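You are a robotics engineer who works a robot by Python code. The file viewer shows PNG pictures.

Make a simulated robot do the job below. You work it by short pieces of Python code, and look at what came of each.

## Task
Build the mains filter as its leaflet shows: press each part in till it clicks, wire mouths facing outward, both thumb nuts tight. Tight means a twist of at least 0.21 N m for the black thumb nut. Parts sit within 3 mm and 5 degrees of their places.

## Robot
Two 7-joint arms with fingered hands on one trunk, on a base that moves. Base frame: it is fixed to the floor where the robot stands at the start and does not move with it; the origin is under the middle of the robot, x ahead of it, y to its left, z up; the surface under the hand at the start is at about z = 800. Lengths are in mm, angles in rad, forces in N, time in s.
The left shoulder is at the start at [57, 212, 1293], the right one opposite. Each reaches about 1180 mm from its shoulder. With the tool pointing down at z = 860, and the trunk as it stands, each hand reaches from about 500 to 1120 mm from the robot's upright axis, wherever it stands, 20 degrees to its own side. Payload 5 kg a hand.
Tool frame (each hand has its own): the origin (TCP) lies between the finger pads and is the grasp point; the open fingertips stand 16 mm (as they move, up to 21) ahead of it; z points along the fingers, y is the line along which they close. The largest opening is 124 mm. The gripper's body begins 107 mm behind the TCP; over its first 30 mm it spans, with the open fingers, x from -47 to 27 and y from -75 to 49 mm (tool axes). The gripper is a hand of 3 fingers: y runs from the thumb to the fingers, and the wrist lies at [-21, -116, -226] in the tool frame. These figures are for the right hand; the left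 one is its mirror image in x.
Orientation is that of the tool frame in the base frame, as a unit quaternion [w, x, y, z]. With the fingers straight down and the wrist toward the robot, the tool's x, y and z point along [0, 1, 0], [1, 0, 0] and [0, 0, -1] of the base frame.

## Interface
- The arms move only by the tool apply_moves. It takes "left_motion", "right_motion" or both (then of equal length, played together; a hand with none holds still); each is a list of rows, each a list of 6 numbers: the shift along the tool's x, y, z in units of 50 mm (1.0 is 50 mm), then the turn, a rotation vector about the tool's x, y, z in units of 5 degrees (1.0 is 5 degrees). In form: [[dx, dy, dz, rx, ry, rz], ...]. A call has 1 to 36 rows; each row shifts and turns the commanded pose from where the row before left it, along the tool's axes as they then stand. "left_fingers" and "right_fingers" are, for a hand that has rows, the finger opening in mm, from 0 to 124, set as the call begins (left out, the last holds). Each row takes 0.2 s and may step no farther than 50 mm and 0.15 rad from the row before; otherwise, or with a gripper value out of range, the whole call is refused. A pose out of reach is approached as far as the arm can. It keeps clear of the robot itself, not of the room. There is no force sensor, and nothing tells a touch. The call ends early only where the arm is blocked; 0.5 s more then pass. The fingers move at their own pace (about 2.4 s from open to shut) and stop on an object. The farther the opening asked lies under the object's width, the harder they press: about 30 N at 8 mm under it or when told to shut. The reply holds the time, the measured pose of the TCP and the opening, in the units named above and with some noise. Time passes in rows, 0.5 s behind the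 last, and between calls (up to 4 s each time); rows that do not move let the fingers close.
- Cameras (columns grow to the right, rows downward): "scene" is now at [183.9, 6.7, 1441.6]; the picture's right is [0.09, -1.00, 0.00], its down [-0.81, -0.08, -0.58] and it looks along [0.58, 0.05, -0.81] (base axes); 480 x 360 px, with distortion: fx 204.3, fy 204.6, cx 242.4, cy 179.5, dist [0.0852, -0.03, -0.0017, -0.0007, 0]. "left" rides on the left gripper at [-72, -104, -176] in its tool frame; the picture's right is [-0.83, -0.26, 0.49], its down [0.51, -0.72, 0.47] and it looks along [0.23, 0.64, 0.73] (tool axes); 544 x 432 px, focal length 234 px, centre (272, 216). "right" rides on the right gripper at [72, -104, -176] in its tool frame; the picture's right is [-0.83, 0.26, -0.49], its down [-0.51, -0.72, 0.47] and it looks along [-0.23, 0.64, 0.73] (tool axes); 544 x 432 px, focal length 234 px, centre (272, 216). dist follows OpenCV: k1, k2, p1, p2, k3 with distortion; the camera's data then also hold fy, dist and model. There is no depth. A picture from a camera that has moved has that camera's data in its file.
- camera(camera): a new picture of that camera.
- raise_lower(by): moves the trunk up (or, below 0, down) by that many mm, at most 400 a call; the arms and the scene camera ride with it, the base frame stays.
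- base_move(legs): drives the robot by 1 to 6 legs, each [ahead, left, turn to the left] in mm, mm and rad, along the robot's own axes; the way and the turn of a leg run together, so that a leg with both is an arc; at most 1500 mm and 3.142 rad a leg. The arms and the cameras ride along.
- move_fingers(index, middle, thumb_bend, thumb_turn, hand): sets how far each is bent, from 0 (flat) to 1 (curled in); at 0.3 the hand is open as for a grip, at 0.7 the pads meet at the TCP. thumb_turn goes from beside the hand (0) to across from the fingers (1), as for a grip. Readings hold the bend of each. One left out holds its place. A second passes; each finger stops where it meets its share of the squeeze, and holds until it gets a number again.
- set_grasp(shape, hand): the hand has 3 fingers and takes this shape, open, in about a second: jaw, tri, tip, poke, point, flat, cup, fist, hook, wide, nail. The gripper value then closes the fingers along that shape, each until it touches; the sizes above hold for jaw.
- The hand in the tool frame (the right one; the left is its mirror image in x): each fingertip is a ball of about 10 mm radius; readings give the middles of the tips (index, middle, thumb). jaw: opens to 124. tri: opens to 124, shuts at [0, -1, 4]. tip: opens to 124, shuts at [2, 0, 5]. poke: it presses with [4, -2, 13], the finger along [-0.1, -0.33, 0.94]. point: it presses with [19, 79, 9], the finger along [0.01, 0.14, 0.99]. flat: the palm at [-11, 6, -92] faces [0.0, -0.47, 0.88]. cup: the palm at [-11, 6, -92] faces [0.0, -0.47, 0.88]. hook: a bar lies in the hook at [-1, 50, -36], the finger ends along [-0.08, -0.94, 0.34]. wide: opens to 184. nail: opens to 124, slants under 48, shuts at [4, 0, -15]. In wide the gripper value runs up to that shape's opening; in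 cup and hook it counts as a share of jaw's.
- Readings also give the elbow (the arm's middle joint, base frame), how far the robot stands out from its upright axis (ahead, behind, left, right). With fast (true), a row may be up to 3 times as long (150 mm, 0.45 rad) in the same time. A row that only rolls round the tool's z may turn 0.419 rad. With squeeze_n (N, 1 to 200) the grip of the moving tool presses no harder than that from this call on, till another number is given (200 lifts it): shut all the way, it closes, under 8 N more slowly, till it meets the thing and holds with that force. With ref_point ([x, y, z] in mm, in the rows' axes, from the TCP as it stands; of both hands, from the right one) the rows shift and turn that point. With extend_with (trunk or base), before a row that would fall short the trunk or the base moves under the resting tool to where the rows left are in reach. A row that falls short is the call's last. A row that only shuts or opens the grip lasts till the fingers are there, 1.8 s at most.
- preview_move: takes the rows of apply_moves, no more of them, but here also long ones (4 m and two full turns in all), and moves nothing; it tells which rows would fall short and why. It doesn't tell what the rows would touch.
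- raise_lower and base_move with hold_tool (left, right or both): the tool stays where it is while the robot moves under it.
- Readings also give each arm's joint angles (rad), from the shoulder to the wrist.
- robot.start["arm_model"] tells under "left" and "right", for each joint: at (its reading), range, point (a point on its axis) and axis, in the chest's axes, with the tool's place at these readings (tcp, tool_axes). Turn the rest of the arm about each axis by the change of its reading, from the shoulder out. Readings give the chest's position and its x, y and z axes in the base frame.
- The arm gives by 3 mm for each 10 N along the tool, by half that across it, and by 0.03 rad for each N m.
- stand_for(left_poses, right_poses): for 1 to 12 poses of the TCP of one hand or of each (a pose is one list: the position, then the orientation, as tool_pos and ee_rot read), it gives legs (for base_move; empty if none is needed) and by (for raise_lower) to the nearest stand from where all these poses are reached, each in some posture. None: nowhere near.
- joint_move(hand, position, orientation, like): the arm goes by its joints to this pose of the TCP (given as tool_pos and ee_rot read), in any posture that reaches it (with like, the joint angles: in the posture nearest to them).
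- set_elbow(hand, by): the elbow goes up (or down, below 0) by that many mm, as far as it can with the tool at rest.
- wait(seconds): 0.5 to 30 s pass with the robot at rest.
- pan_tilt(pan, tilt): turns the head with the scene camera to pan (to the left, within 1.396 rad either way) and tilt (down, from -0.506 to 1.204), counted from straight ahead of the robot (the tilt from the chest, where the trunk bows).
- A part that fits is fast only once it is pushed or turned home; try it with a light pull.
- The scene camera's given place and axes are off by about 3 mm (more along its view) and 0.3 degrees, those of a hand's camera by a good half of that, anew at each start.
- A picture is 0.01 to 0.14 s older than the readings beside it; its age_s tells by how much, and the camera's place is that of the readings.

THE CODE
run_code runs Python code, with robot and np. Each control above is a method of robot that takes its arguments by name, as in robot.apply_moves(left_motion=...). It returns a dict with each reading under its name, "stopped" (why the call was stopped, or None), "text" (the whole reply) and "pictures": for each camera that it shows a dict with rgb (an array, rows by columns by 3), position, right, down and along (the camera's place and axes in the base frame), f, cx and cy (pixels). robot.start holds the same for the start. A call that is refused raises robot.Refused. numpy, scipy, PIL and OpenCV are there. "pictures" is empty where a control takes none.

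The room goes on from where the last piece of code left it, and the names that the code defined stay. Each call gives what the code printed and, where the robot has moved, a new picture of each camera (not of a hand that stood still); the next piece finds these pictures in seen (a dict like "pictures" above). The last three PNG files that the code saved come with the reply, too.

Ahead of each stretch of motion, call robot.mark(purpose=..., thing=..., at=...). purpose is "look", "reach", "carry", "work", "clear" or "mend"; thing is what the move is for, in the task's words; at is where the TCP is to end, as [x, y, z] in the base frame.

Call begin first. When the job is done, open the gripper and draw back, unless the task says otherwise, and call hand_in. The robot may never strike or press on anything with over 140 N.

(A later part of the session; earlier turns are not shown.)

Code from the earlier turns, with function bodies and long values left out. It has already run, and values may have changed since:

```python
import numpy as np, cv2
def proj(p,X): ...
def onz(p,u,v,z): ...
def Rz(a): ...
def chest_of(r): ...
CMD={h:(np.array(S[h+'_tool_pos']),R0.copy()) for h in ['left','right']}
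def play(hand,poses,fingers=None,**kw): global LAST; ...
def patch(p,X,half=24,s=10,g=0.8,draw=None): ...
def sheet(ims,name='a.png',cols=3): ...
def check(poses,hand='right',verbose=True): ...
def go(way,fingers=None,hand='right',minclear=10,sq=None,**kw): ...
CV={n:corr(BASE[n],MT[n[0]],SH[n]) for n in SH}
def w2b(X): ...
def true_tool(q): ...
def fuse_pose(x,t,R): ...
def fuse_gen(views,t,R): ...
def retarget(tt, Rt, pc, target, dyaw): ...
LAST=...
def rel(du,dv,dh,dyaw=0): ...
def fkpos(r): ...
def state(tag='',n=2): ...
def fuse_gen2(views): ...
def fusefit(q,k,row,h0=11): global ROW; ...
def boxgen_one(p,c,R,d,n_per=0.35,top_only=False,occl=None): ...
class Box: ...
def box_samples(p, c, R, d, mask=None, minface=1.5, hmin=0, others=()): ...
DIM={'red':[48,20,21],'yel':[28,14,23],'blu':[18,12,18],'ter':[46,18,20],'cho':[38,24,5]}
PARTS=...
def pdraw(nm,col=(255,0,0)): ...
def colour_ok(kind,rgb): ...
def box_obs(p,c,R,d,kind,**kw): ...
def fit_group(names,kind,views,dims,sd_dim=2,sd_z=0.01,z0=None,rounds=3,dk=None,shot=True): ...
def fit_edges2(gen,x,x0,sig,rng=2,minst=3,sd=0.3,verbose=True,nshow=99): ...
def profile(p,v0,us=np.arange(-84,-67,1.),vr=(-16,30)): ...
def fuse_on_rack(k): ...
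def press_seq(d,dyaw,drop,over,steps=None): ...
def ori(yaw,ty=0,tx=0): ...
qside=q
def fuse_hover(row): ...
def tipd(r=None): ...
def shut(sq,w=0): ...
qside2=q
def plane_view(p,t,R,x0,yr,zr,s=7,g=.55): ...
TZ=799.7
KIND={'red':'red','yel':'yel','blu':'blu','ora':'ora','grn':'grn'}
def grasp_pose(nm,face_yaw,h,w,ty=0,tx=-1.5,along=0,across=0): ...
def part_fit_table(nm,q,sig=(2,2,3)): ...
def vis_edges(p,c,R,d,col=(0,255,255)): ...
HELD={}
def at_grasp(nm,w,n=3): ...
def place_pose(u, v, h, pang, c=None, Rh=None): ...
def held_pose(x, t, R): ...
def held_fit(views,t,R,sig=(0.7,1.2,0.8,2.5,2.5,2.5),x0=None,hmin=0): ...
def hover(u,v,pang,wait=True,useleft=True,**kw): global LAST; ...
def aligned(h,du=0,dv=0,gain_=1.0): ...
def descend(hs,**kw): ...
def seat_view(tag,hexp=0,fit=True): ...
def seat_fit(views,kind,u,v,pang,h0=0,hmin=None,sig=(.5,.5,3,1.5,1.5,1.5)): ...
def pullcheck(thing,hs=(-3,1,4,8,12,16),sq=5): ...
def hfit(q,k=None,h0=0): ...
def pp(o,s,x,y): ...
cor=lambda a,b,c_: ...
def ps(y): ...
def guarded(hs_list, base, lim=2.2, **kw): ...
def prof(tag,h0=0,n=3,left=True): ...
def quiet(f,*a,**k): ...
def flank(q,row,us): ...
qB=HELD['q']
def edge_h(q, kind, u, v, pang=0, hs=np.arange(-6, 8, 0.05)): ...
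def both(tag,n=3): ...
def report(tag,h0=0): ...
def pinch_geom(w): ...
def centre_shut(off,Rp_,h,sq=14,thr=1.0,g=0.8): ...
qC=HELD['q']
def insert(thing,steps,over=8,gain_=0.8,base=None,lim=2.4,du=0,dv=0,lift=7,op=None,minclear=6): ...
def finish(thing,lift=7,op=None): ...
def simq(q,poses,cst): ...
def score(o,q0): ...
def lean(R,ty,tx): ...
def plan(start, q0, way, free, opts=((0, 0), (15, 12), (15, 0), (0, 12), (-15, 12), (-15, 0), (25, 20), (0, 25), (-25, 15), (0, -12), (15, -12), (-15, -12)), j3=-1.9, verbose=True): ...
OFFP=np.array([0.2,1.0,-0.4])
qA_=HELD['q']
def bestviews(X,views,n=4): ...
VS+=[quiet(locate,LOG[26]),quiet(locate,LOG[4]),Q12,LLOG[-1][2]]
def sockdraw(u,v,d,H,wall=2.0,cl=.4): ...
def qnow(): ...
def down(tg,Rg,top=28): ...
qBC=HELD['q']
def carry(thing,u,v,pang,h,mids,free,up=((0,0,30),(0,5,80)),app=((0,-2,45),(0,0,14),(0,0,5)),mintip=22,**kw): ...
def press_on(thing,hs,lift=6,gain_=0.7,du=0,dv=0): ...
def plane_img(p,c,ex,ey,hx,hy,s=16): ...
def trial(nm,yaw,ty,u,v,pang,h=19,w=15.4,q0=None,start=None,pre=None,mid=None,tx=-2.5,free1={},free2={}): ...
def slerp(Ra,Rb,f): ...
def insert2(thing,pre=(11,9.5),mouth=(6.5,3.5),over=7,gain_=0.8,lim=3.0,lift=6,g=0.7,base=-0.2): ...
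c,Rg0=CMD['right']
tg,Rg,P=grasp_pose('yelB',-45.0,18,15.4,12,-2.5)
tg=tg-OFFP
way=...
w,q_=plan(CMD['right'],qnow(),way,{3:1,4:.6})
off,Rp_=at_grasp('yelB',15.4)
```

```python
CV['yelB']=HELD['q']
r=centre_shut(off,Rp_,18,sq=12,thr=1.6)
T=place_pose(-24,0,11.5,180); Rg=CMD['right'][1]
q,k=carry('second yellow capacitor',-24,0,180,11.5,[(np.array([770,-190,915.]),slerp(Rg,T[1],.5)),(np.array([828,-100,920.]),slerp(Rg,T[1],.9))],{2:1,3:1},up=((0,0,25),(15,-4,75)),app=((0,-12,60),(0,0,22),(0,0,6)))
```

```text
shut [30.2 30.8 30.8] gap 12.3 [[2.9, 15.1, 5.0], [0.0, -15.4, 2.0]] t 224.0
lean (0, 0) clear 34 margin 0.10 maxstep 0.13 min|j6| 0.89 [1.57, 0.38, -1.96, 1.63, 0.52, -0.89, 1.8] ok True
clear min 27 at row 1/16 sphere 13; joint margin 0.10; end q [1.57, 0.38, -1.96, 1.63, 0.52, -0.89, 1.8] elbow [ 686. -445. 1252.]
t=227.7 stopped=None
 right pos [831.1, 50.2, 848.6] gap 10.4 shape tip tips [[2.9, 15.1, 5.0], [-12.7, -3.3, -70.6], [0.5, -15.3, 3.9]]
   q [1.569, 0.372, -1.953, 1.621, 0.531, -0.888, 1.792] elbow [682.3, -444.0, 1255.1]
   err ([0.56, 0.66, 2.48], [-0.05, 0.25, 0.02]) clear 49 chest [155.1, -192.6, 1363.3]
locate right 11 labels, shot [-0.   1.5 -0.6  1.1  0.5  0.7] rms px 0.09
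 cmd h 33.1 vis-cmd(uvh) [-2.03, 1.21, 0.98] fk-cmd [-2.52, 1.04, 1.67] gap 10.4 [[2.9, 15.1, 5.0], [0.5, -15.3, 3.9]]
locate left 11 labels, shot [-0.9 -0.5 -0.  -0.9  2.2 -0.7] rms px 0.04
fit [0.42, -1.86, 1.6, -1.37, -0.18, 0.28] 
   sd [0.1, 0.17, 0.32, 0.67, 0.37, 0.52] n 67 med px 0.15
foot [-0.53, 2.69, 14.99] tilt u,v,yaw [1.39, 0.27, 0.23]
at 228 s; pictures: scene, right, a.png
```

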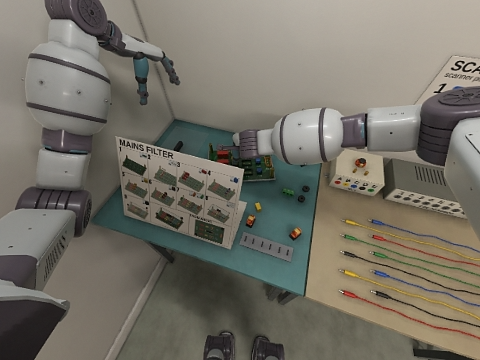

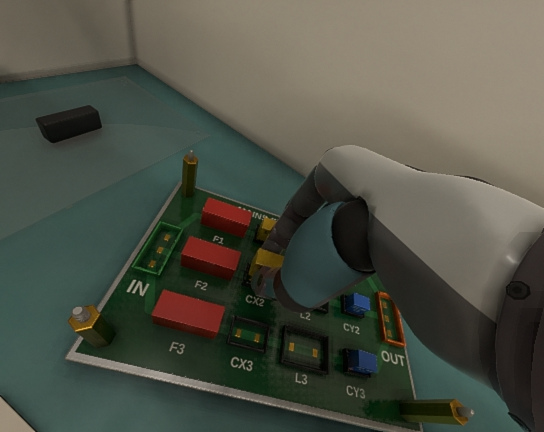

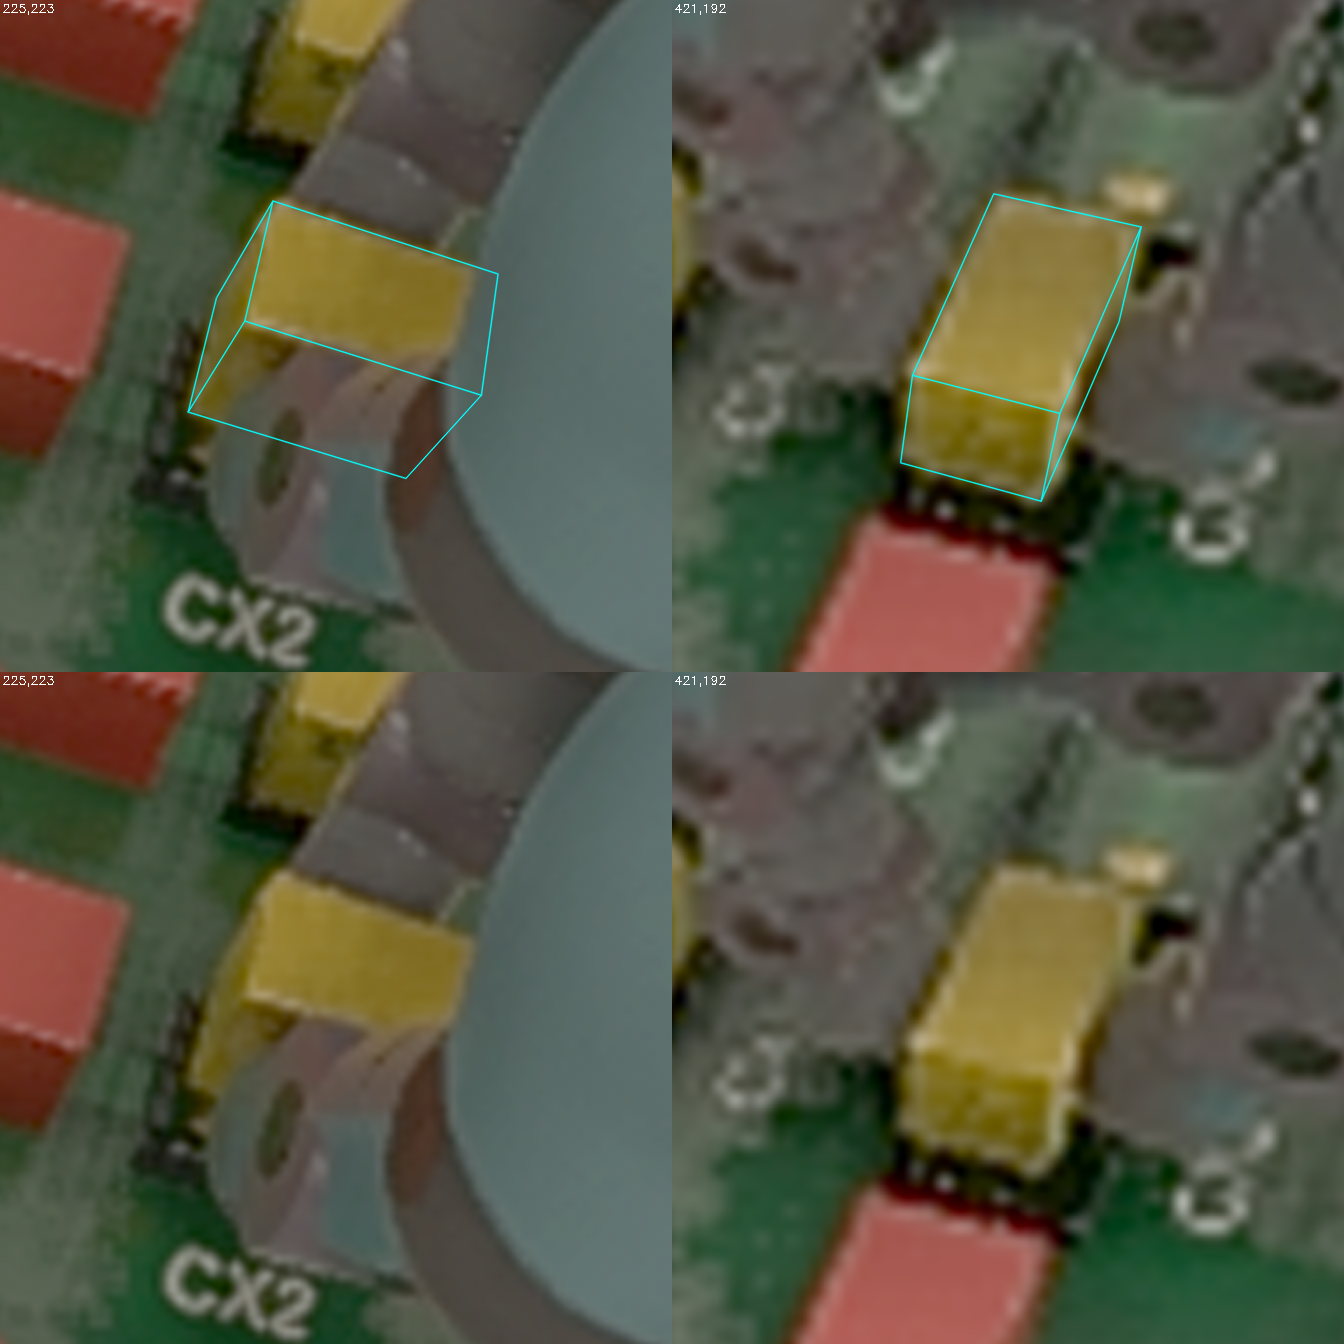

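```python
print(insert2('yellow capacitor in CX2',pre=(12,9.5),base=0.3))
```

```text
clear min 50 at row 0/5 sphere 8; joint margin 0.60; end q [1.54, 0.36, -1.96, 1.59, 0.53, -0.87, 1.79] elbow [ 681. -439. 1241.]
locate right 9 labels, shot [-0.4  1.6 -0.1  2.1  0.5  1.5] rms px 0.1
above cmd h 27.7 vis-cmd(uvh) [-2.64, 0.44, 0.25] fk-cmd [-2.73, -0.17, 0.57] gap 10.2 [[2.9, 15.1, 5.0], [0.5, -15.3, 3.9]]
   foot by hand [-0.7 -0.8  8.8]
locate right 9 labels, shot [0.  1.6 0.9 2.3 0.5 1.6] rms px 0.1
h 3.5 cmd h 21.7 vis-cmd(uvh) [-2.71, 0.53, 2.81] fk-cmd [-0.78, -0.37, 2.76] gap 10.4 [[2.9, 15.1, 5.0], [0.5, -15.3, 3.9]]
   lag 2.5 foot by hand [-0.3 -0.1  5.3]
locate right 9 labels, shot [-0.6  1.7  2.5  5.   0.5  1.7] rms px 0.1
pressed cmd h 11.9 vis-cmd(uvh) [-2.69, 0.78, 6.06] fk-cmd [-0.26, 0.33, 6.9] gap 10.6 [[2.9, 15.1, 5.0], [0.5, -15.3, 3.9]]
    free fit [0.01, 0.8, 0.47, 1.88, -0.64, -0.72] edge h [-0.05, 0.45, 6.5]
locate right 9 labels, shot [-0.5  1.7 -0.3  3.2  0.8  1.5] rms px 0.11
eased cmd h 17.6 vis-cmd(uvh) [-3.02, 1.26, 0.85] fk-cmd [-2.98, 1.56, 3.61] gap 12.6 [[1.8, 16.2, 5.0], [0.4, -16.4, 3.1]]
locate right 9 labels, shot [-0.3  1.5 -0.5  2.4  0.7  0.5] rms px 0.1
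light pull cmd h 23.6 vis-cmd(uvh) [-2.81, 0.29, -1.62] fk-cmd [-2.35, 0.23, 0.73] gap 11.6 [[1.6, 16.7, 5.9], [0.6, -16.6, 4.3]]
    free fit [1.25, 0.6, 0.76, 1.73, -2.63, -1.74] edge h [1.85, 0.65, -4.55]
    hand rose 3.5
True
at 233 s; pictures: scene, right, a.png
```

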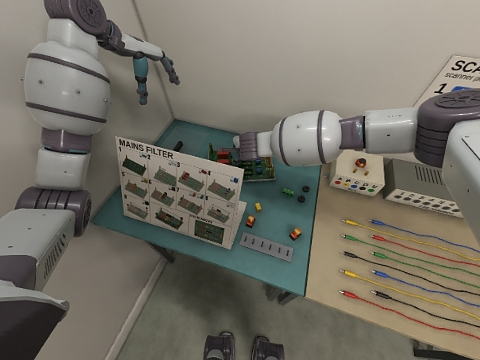

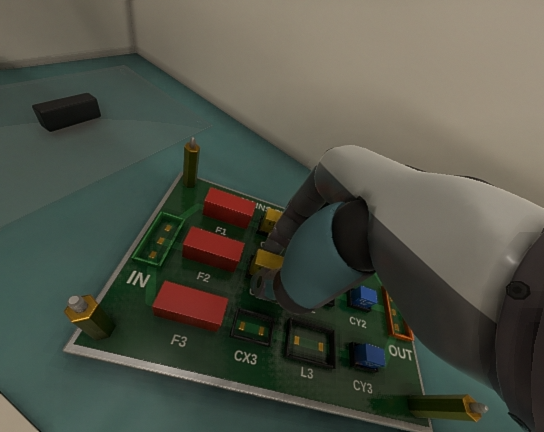

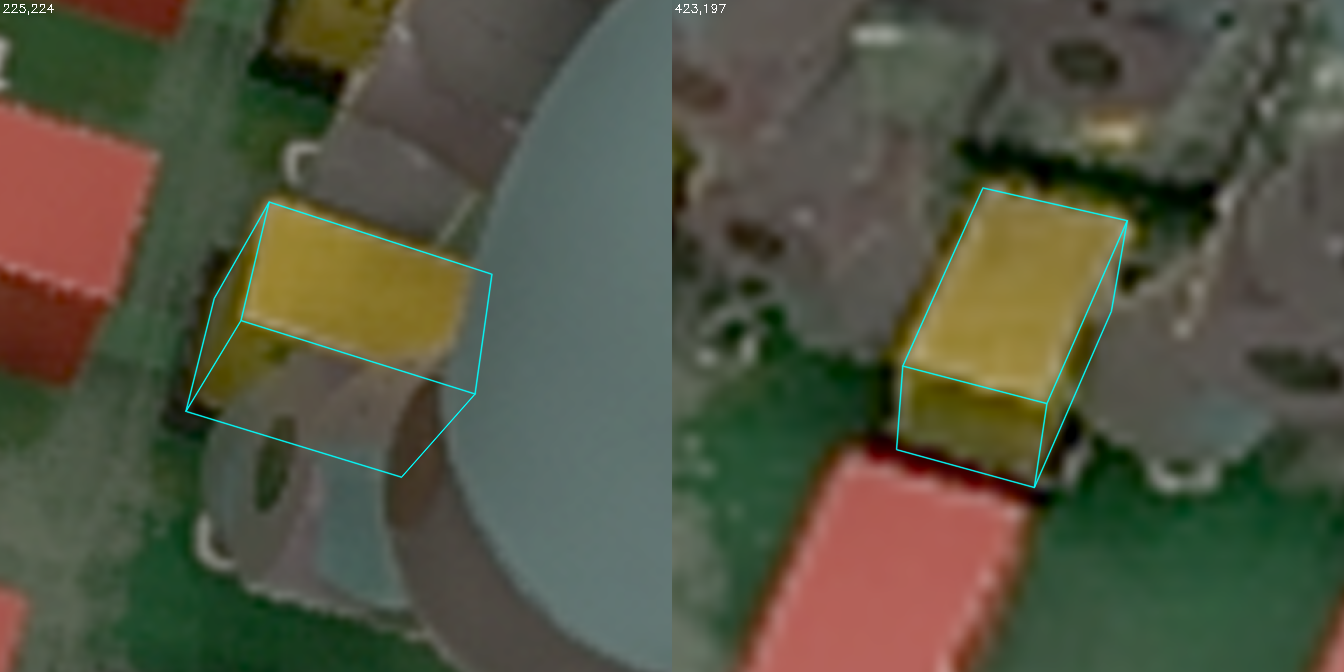

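```python
PARTS['yelB'][0]='done'
c,Rg0=CMD['right']
PARTS['yelA'][1:]=[650.1,-102.3,35.0]
tg,Rg,P=grasp_pose('yelA',125.0,18,15.4,20,-2.5); tg=tg-OFFP
way=[(c+[0,0,6],Rg0),(c+[0,0,20],Rg0),(c+[0,-6,70],Rg0),(np.array([800,-70,922.]),slerp(Rg0,Rg,.45)),(np.array([700,-110,905.]),slerp(Rg0,Rg,.85))]+down(tg,Rg,top=40)
w,q_=plan(CMD['right'],qnow(),way,{3:1,4:.6})
robot.mark(purpose='reach',thing='third yellow capacitor',at=tg.tolist())
r=go(w,fingers=25,sq=12)
off,Rp_=at_grasp('yelA',15.4)
```

```text
lean (-15, 12) clear 63 margin 0.29 maxstep 0.24 min|j6| 0.51 [1.52, 0.54, -1.94, 1.54, 2.23, -0.96, -1.16] ok True
clear min 51 at row 0/19 sphere 8; joint margin 0.29; end q [1.52, 0.54, -1.94, 1.54, 2.23, -0.96, -1.16] elbow [ 666. -524. 1238.]
t=237.1 stopped=None
 right pos [651.5, -99.0, 822.1] gap 27.0 shape tip tips [[1.6, 22.1, 6.2], [-11.7, -4.1, -56.7], [-0.1, -23.0, 3.0]]
   q [1.48, 0.55, -1.878, 1.541, 2.185, -0.99, -1.136] elbow [663.7, -528.5, 1223.2]
   err ([-0.41, 2.4, 0.69], [0.3, 0.15, 0.04]) clear 63 chest [157.7, -193.1, 1364.4]
few labels ['CY3']
fit [649.04, -104.94, 36.88] 
   sd [0.1, 0.09, 0.55] n 36 med px 0.18
pinch middle in the part frame [ 1.6  1.4 18.5] true-cmd [-0.4  0.5  0.1] tips 45.2
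at 237 s; pictures: scene, right, a.png
```

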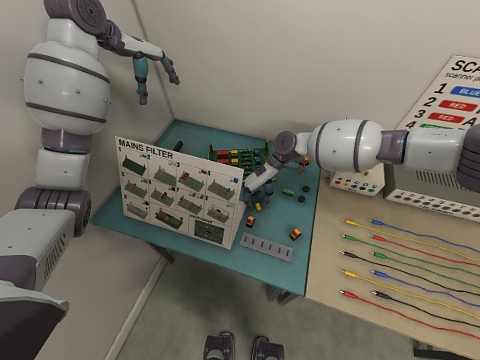

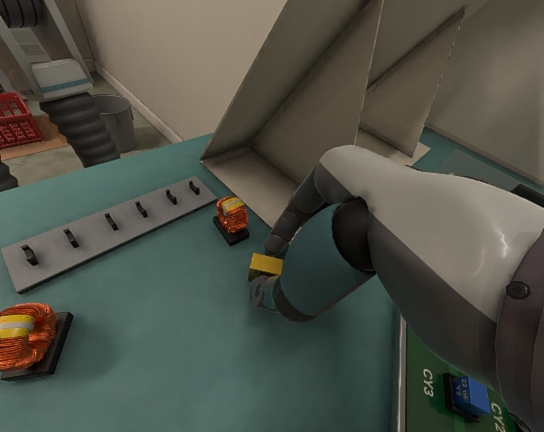

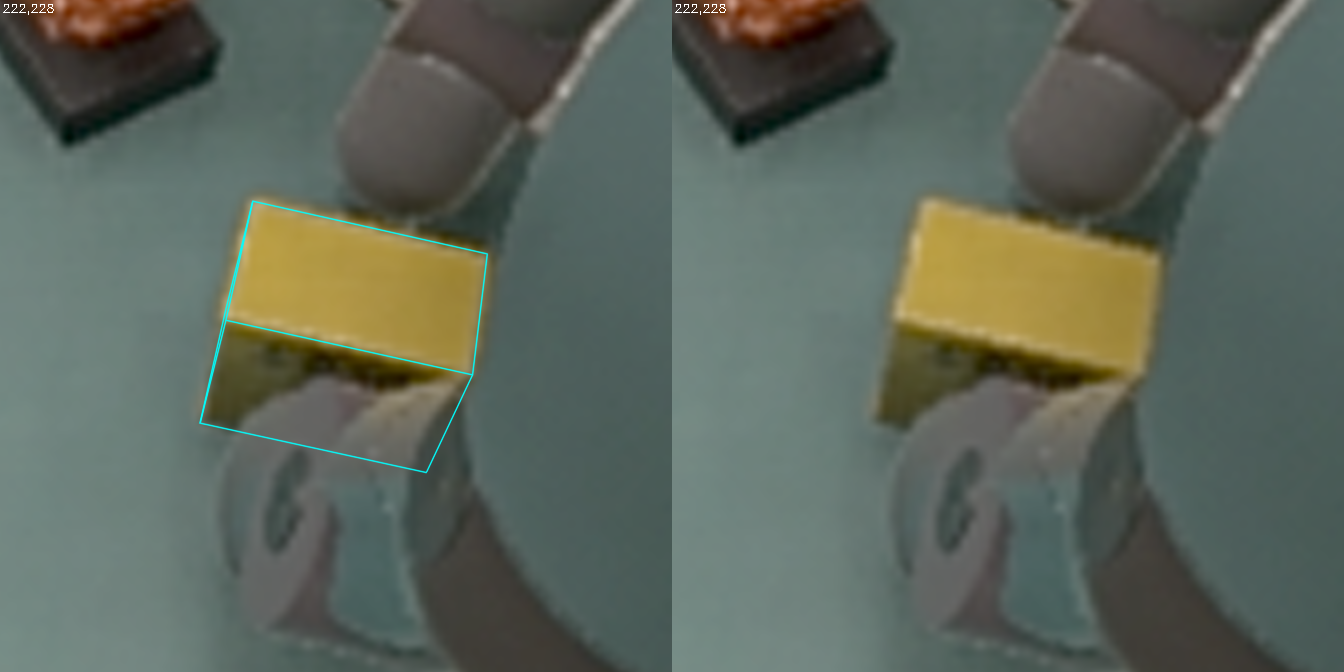

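```python
CV['yelA']=HELD['q']
r=centre_shut(off,Rp_,18.3,sq=12,thr=1.5)
T=place_pose(-24,-52,11.5,0); Rg=CMD['right'][1]
q,k=carry('third yellow capacitor',-24,-52,0,11.5,[(np.array([730,-110,920.]),slerp(Rg,T[1],.3)),(np.array([790,-50,925.]),slerp(Rg,T[1],.72))],{2:1,3:1},up=((0,0,25),(8,-4,75)),app=((4,-8,60),(0,0,22),(0,0,6)))
```

```text
shut [31. 31.] gap 15.0 [[3.2, 16.1, 3.6], [0.0, -14.7, 2.8]] t 239.5
lean (-15, 12) clear 17 margin 0.38 maxstep 0.23 min|j6| 0.53 [1.49, 0.49, -1.9, 1.78, 0.37, -0.88, 1.93] ok True
clear min 17 at row 18/20 sphere 8; joint margin 0.38; end q [1.49, 0.49, -1.9, 1.78, 0.37, -0.88, 1.93] elbow [ 668. -501. 1224.]
t=244.0 stopped=None
 right pos [780.5, 29.2, 847.9] gap 15.1 shape tip tips [[3.2, 16.1, 3.6], [-12.0, -3.0, -70.3], [0.4, -14.8, 3.0]]
   q [1.449, 0.503, -1.85, 1.782, 0.372, -0.89, 1.883] elbow [663.8, -507.6, 1209.9]
   err ([-2.47, 0.12, 0.85], [0.1, -0.01, 0.13]) clear 19 chest [157.5, -194.4, 1364.4]
locate right 6 labels, shot [-0.8  1.2  0.3  0.7  1.3 -0. ] rms px 0.09
 cmd h 34.0 vis-cmd(uvh) [-2.28, -1.48, 0.44] fk-cmd [-0.51, -1.75, 1.99] gap 15.1 [[3.2, 16.1, 3.6], [0.4, -14.8, 3.0]]
locate left 11 labels, shot [-0.2  0.3 -0.1  1.3  0.8  0. ] rms px 0.05
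fit [-0.05, 2.68, 1.6, 1.88, 0.67, -1.01] 
   sd [0.12, 0.11, 0.22, 0.61, 0.47, 0.5] n 66 med px 0.17
foot [-0.62, 1.02, 14.46] tilt u,v,yaw [1.89, 0.88, -0.98]
at 244 s; pictures: scene, right, a.png
```

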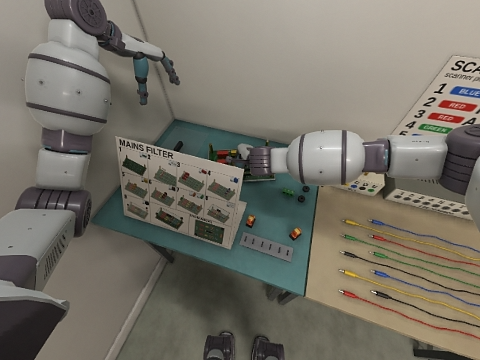

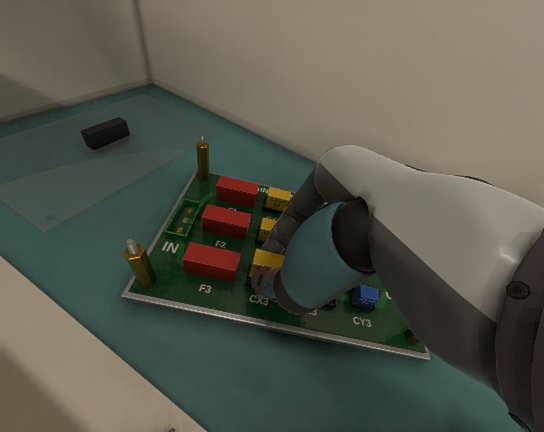

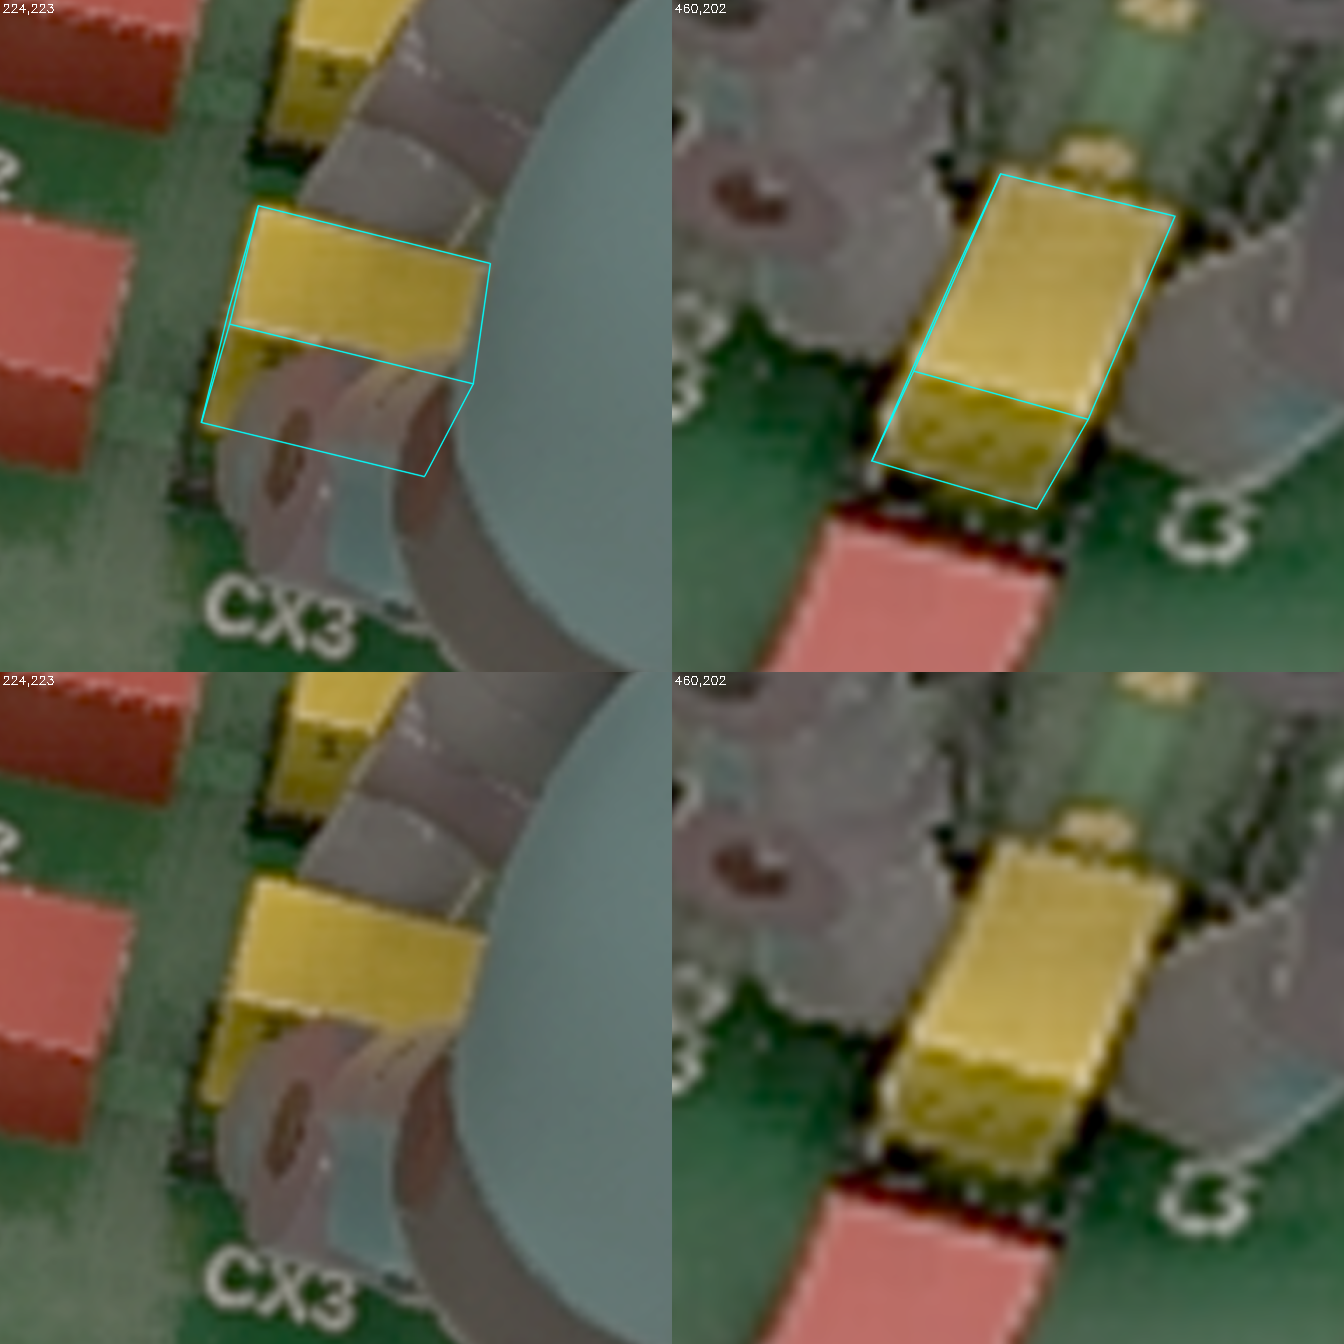

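```python
print(insert2('yellow capacitor in CX3',pre=(12,9.5),base=0.0))
```

```text
clear min 23 at row 0/5 sphere 8; joint margin 0.70; end q [1.44, 0.48, -1.87, 1.74, 0.39, -0.86, 1.86] elbow [ 663. -499. 1205.]
locate right 7 labels, shot [-0.8  2.1  0.1  0.5  2.5 -0.9] rms px 0.1
above cmd h 29.2 vis-cmd(uvh) [-2.68, -0.1, 0.49] fk-cmd [-0.77, 0.62, 2.67] gap 15.1 [[3.2, 16.1, 3.6], [0.4, -14.8, 3.0]]
   foot by hand [-0.3  1.4  9.5]
locate right 5 labels, shot [ 0.1  1.8  0.6  0.4  1.1 -1. ] rms px 0.11
h 3.5 cmd h 23.2 vis-cmd(uvh) [-2.8, 0.41, 2.55] fk-cmd [-1.14, -0.01, 3.31] gap 15.7 [[3.2, 16.1, 3.6], [0.4, -14.8, 3.0]]
   lag 2.6 foot by hand [-0.2  1.   5.6]
locate right 5 labels, shot [-0.8  2.2  2.4  0.9  1.9 -1.1] rms px 0.15
pressed cmd h 13.1 vis-cmd(uvh) [-2.89, 0.61, 5.88] fk-cmd [-1.68, 0.48, 7.47] gap 17.4 [[2.7, 15.1, 3.7], [0.4, -14.8, 3.0]]
    free fit [-0.11, 0.49, 0.65, 0.58, -0.32, -0.88] edge h [1.45, 1.15, -4.4]
locate right 5 labels, shot [-0.8  1.6  0.4  0.6  1.9 -1.1] rms px 0.13
eased cmd h 18.7 vis-cmd(uvh) [-2.9, 0.25, 1.58] fk-cmd [-0.64, 0.81, 3.65] gap 15.6 [[1.5, 16.3, 4.9], [0.0, -17.0, 3.6]]
locate right 6 labels, shot [-0.7  1.7 -0.9  0.4  2.4 -1. ] rms px 0.12
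light pull cmd h 24.7 vis-cmd(uvh) [-2.65, 0.27, 0.25] fk-cmd [-0.48, 0.77, 2.06] gap 13.9 [[2.8, 18.1, 5.1], [0.6, -16.5, 4.8]]
    free fit [0.26, 0.0, 0.9, -0.6, -1.14, -1.4] edge h [1.6, 1.25, -4.7]
    hand rose 4.7
True
at 249 s; pictures: scene, right, a.png
```

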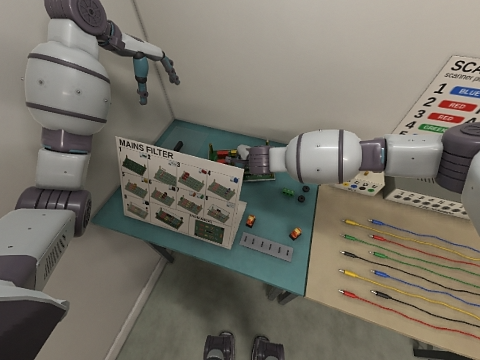

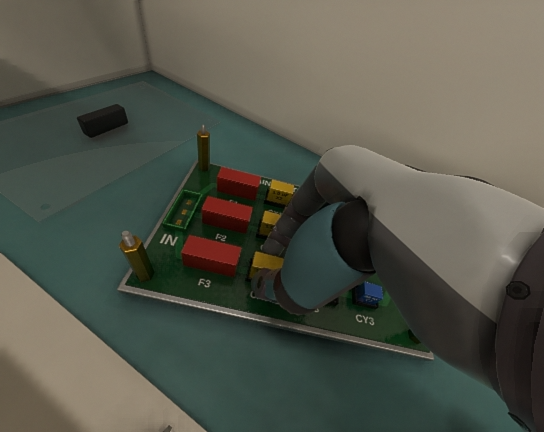

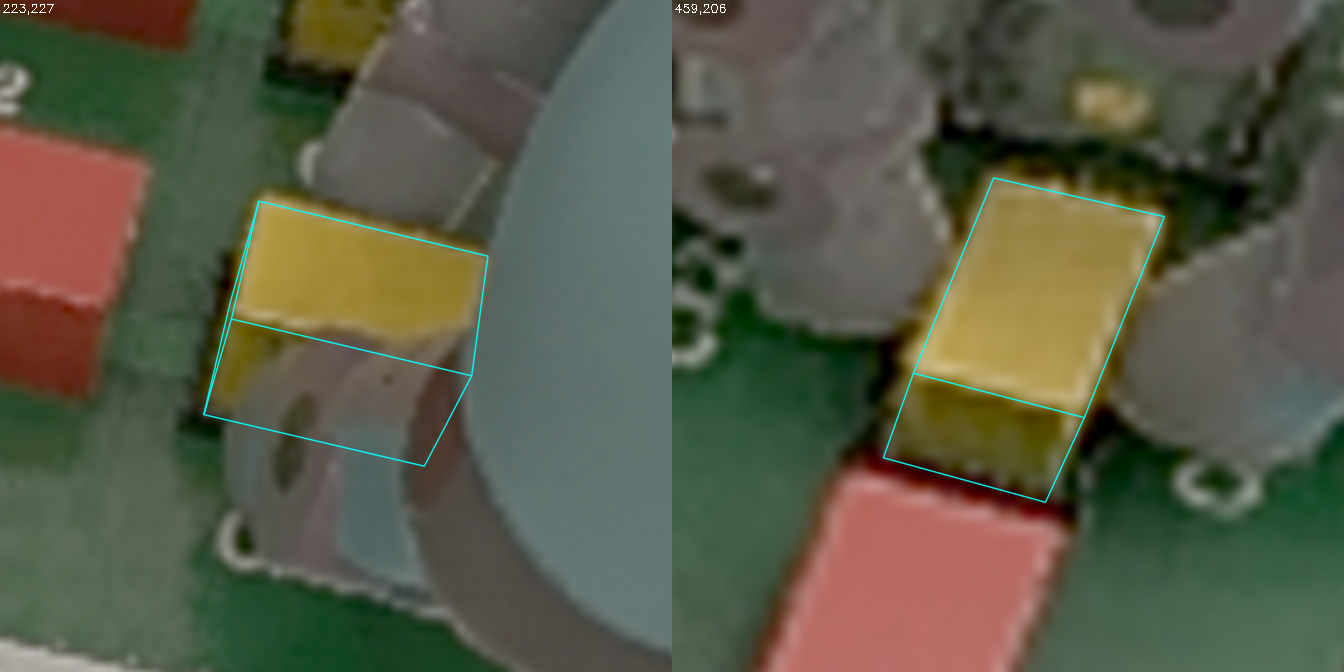

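```python
PARTS['yelA'][0]='done'
print(list(CV.keys()))
```

```text
['r0', 'r1', 'r4', 'r5', 'r6', 'r8', 'l0', 'l1', 'l2', 'l3', 'l4', 'l5', 'l8', 'r2', 'r9', 'bluB', 'bluA', 'yelC', 'yelB', 'yelA']
at 249 s; pictures: none, as the robot has not moved
```

```python
CH={'A':(587,-95,-6),'B':(588,-255,-35),'C':(930,-240,-38)}
allv=dict(CV); allv.update(qside=qside,qside2=qside2,qB=qB,qC=qC,qA_=qA_,qBC=qBC)
for n,(x,y,a) in CH.items():
    cc=np.array([x,y,TZ+18]); L=[]
    for k_,p in allv.items():
        if not isinstance(p,dict) or 'rgb' not in p: continue
        z=(cc-p['position'])@p['along']
        if z<50: continue
        uv=proj(p,cc)[0]
        if 15<uv[0]<530 and 15<uv[1]<417: L.append((round(z),k_,uv.round().tolist()))
    L.sort(); print(n,L)
    sheet([patch(allv[k_],cc,40,5,.6) for _,k_,_ in L[:6]],name=n+'.png',cols=3)
```

```text
A [(235, 'qB', [232.0, 188.0]), (236, 'r6', [222.0, 178.0]), (241, 'yelA', [231.0, 220.0]), (257, 'qside', [159.0, 188.0]), (257, 'yelC', [104.0, 38.0]), (258, 'r5', [221.0, 191.0]), (266, 'qside2', [163.0, 193.0]), (293, 'r4', [203.0, 223.0]), (338, 'qA_', [234.0, 163.0]), (348, 'r0', [35.0, 250.0]), (389, 'r1', [43.0, 261.0])]
B [(150, 'yelA', [34.0, 334.0]), (161, 'qB', [256.0, 377.0]), (209, 'yelB', [374.0, 329.0]), (228, 'qA_', [188.0, 253.0]), (253, 'qside', [304.0, 212.0]), (261, 'qside2', [303.0, 217.0]), (281, 'r6', [343.0, 245.0]), (297, 'r5', [333.0, 257.0]), (330, 'r4', [305.0, 280.0]), (385, 'r0', [139.0, 295.0]), (426, 'r1', [136.0, 302.0])]
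C [(199, 'bluB', [325.0, 314.0]), (253, 'yelC', [341.0, 282.0]), (269, 'qC', [319.0, 238.0]), (270, 'qBC', [379.0, 295.0]), (299, 'r9', [497.0, 416.0]), (328, 'yelB', [196.0, 107.0]), (345, 'qB', [460.0, 307.0]), (450, 'qside', [310.0, 69.0]), (460, 'qside2', [309.0, 75.0]), (482, 'l4', [510.0, 98.0]), (482, 'l5', [510.0, 98.0]), (482, 'l8', [510.0, 98.0]), (485, 'l3', [509.0, 100.0]), (489, 'r6', [340.0, 105.0]), (509, 'r4', [340.0, 131.0]), (512, 'r5', [342.0, 123.0]), (522, 'r2', [161.0, 224.0]), (600, 'r0', [217.0, 167.0]), (641, 'r1', [210.0, 179.0])]
at 249 s; pictures: A.png, B.png, C.png
```

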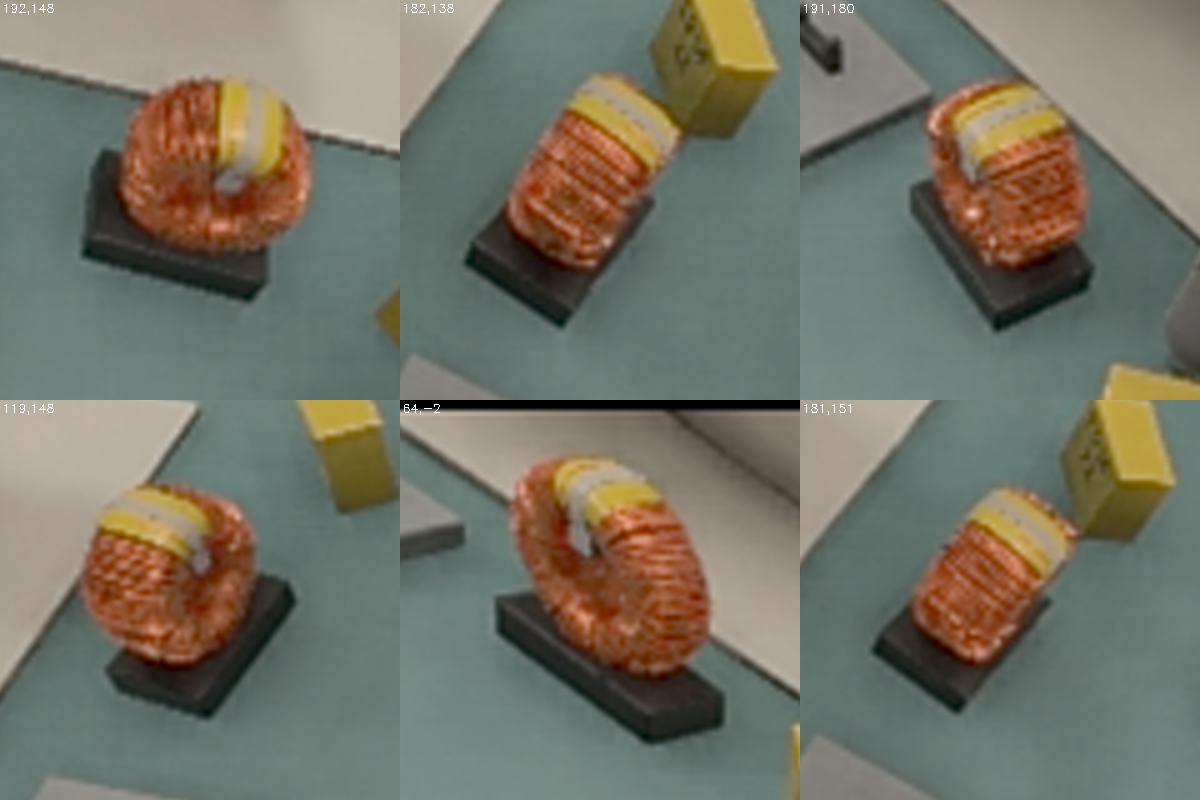

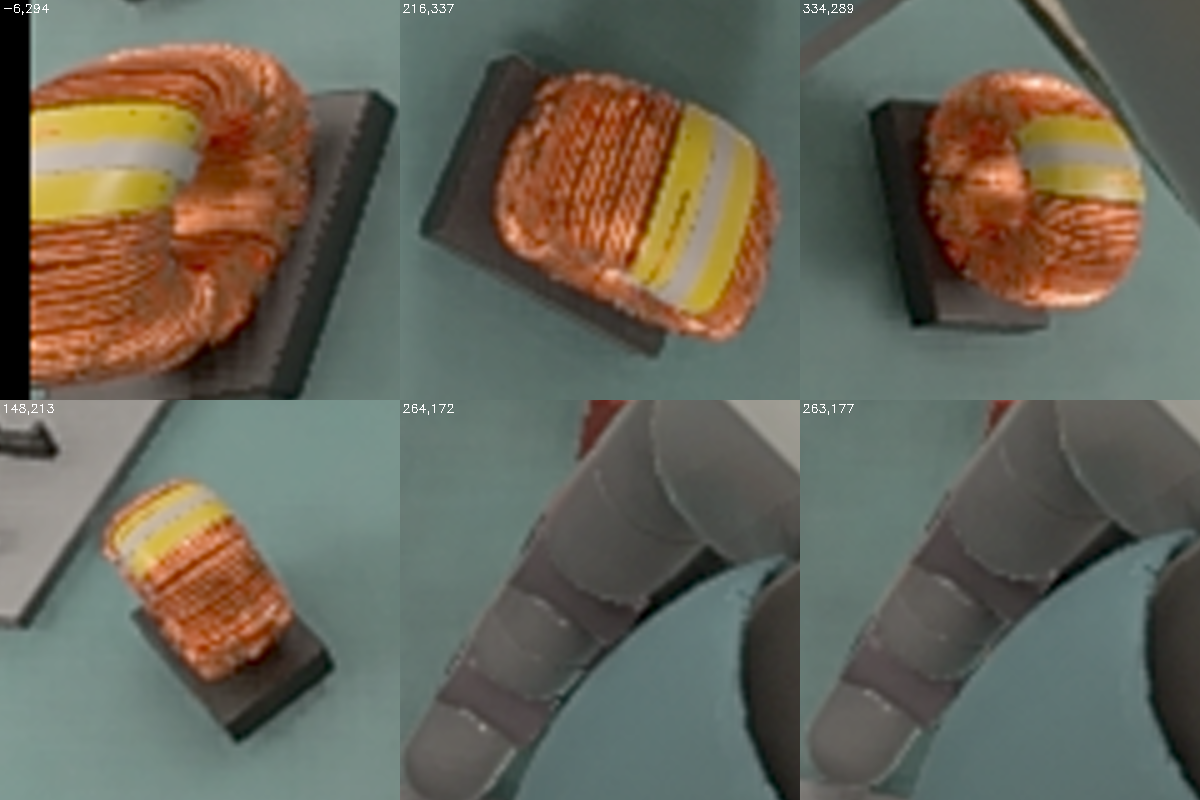

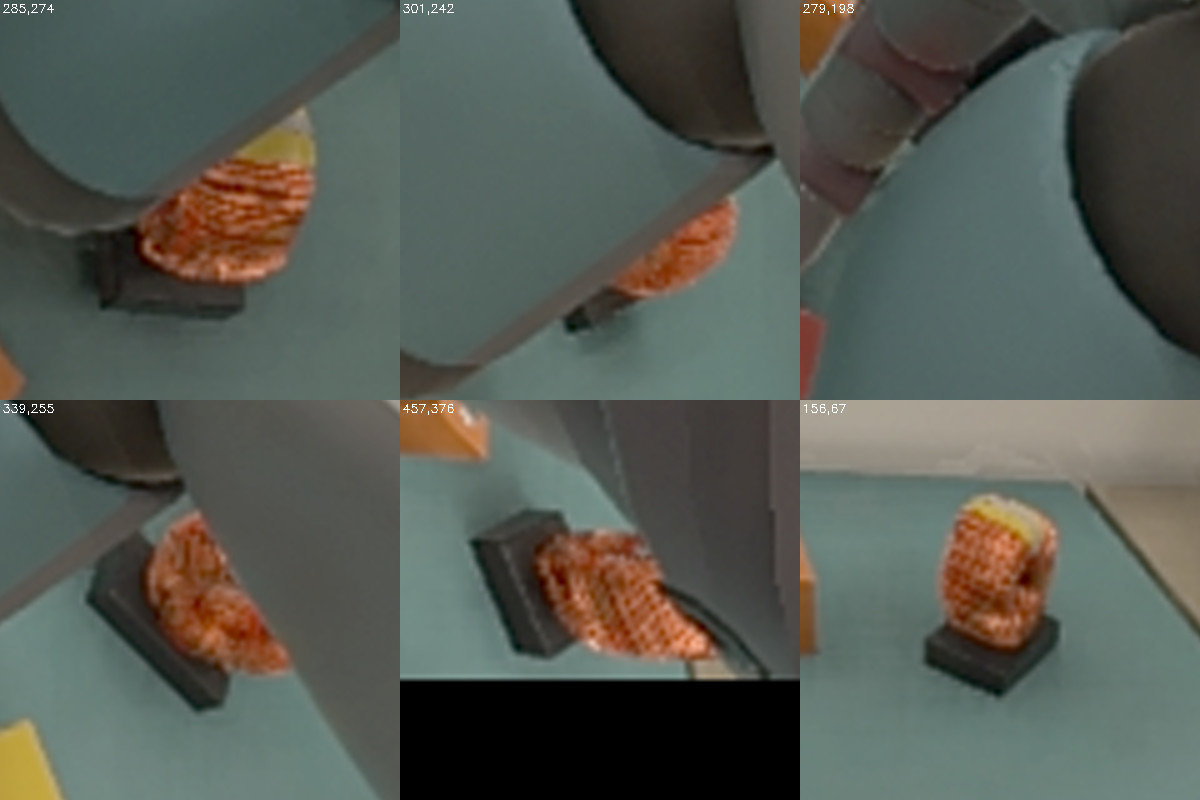

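```python
def pk(v,o,xy,z=TZ): return onz(allv[v],o[0]+(xy[0]+.5)/5-.5,o[1]+(xy[1]+.5)/5-.5,z)[:2]
for nm,L in dict(A=[('qB',(192,148),[(83,253),(252,300)]),('r6',(182,138),[(66,262),(163,326)]),('yelA',(191,180),[(111,210),(197,329),(290,286)])],B=[('yelB',(334,289),[(69,110),(112,325)]),('qA_',(148,213),[(132,215),(237,342),(334,266)])],C=[('yelB',(156,67),[(125,262),(200,294),(260,240)]),('qBC',(339,255),[(87,198),(197,310)])]).items():
    for v,o,P in L: 
        X=np.array([pk(v,o,p) for p in P]); d=np.diff(X,axis=0); print(nm,v,X.round(1).tolist(),np.linalg.norm(d,axis=1).round(1),np.degrees(np.arctan2(d[:,1],d[:,0])).round(1))
```

```text
A qB [[567.8, -99.0], [604.4, -104.8]] [37.] [-9.1]
A r6 [[571.7, -77.0], [568.7, -99.5]] [22.7] [-97.8]
A yelA [[567.0, -102.4], [602.7, -107.0], [606.3, -84.5]] [36.1 22.8] [-7.4 81. ]
B yelB [[610.9, -257.0], [580.4, -235.8]] [37.1] [145.2]
B qA_ [[562.7, -248.7], [597.9, -273.9], [610.8, -254.8]] [43.2 23. ] [-35.5  55.9]
C yelB [[931.5, -219.5], [915.1, -234.3], [939.1, -264.1]] [22.1 38.3] [-137.9  -51.1]
C qBC [[914.0, -232.4], [937.1, -261.3]] [37.] [-51.3]
at 249 s; pictures: none, as the robot has not moved
```

```python
PARTS['choA']=['cho',587.7,-90.6,-8.0]; PARTS['choB']=['cho',589.2,-255.8,-35.0]; PARTS['choC']=['cho',934.5,-240.3,-51.0]
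KIND['cho']='blk'; DIM['cho']=[37,23,7]
vs=[allv[k_] for k_ in ('qB','r6','yelA','qside','yelC','r5','yelB','qA_','bluB','qBC','r9')]
d=fit_group(['choA','choB','choC'],'blk',vs,DIM['cho'],sd_dim=1.5); print(d); print({n:np.round(PARTS[n][1:],1).tolist() for n in ('choA','choB','choC')})
DIM['cho']=d[:3].tolist()
def ring_draw(p,c,R,Ro=18.5,hc=25,t=21,rr=4,col=(255,255,0)):
    th=np.linspace(0,2*np.pi,60); P=[]
    for y,r_ in [(s*(t/2-rr+rr*np.sin(a)),Ro-rr+rr*np.cos(a)) for s in (-1,1) for a in np.linspace(0,np.pi/2,5)]:
        P.append(np.c_[r_*np.cos(th),np.full(60,y),hc+r_*np.sin(th)])
    P=c+np.vstack(P)@R.T; uv=proj(p,P); h=cv2.convexHull(uv.astype(np.float32),returnPoints=False)[:,0]
    return [(P[np.r_[h,h[0]]],col)]
def show_ch(L,**kw):
    ims=[]
    for n,v in L:
        _,x,y,a=PARTS[n]; c_=np.array([x,y,TZ]); p=allv[v]
        ims.append(patch(p,c_+[0,0,20],36,6,.6,vis_edges(p,c_,Rz(a),DIM['cho'])+ring_draw(p,c_,Rz(a),**kw)))
    sheet(ims,cols=3)
LL=[('choA','qB'),('choA','r6'),('choA','yelA'),('choA','yelC'),('choB','yelB'),('choB','qA_'),('choB','qB'),('choC','yelB'),('choC','bluB')]
show_ch(LL)
```

```text
fit [37.38, 23.33, 7.45, 799.7, 587.5, -90.45, -8.38, 589.36, -254.7, -34.65, 933.58, -239.85, -50.31] 
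   sd [0.1, 0.07, 0.07, 0.01, 0.13, 0.15, 0.18, 0.1, 0.08, 0.17, 0.25, 0.16, 0.3] n 612 med px 0.19
[ 37.4  23.3   7.5 799.7]
{'choA': [587.5, -90.4, -8.4], 'choB': [589.4, -254.7, -34.7], 'choC': [933.6, -239.8, -50.3]}
at 249 s; pictures: a.png
```

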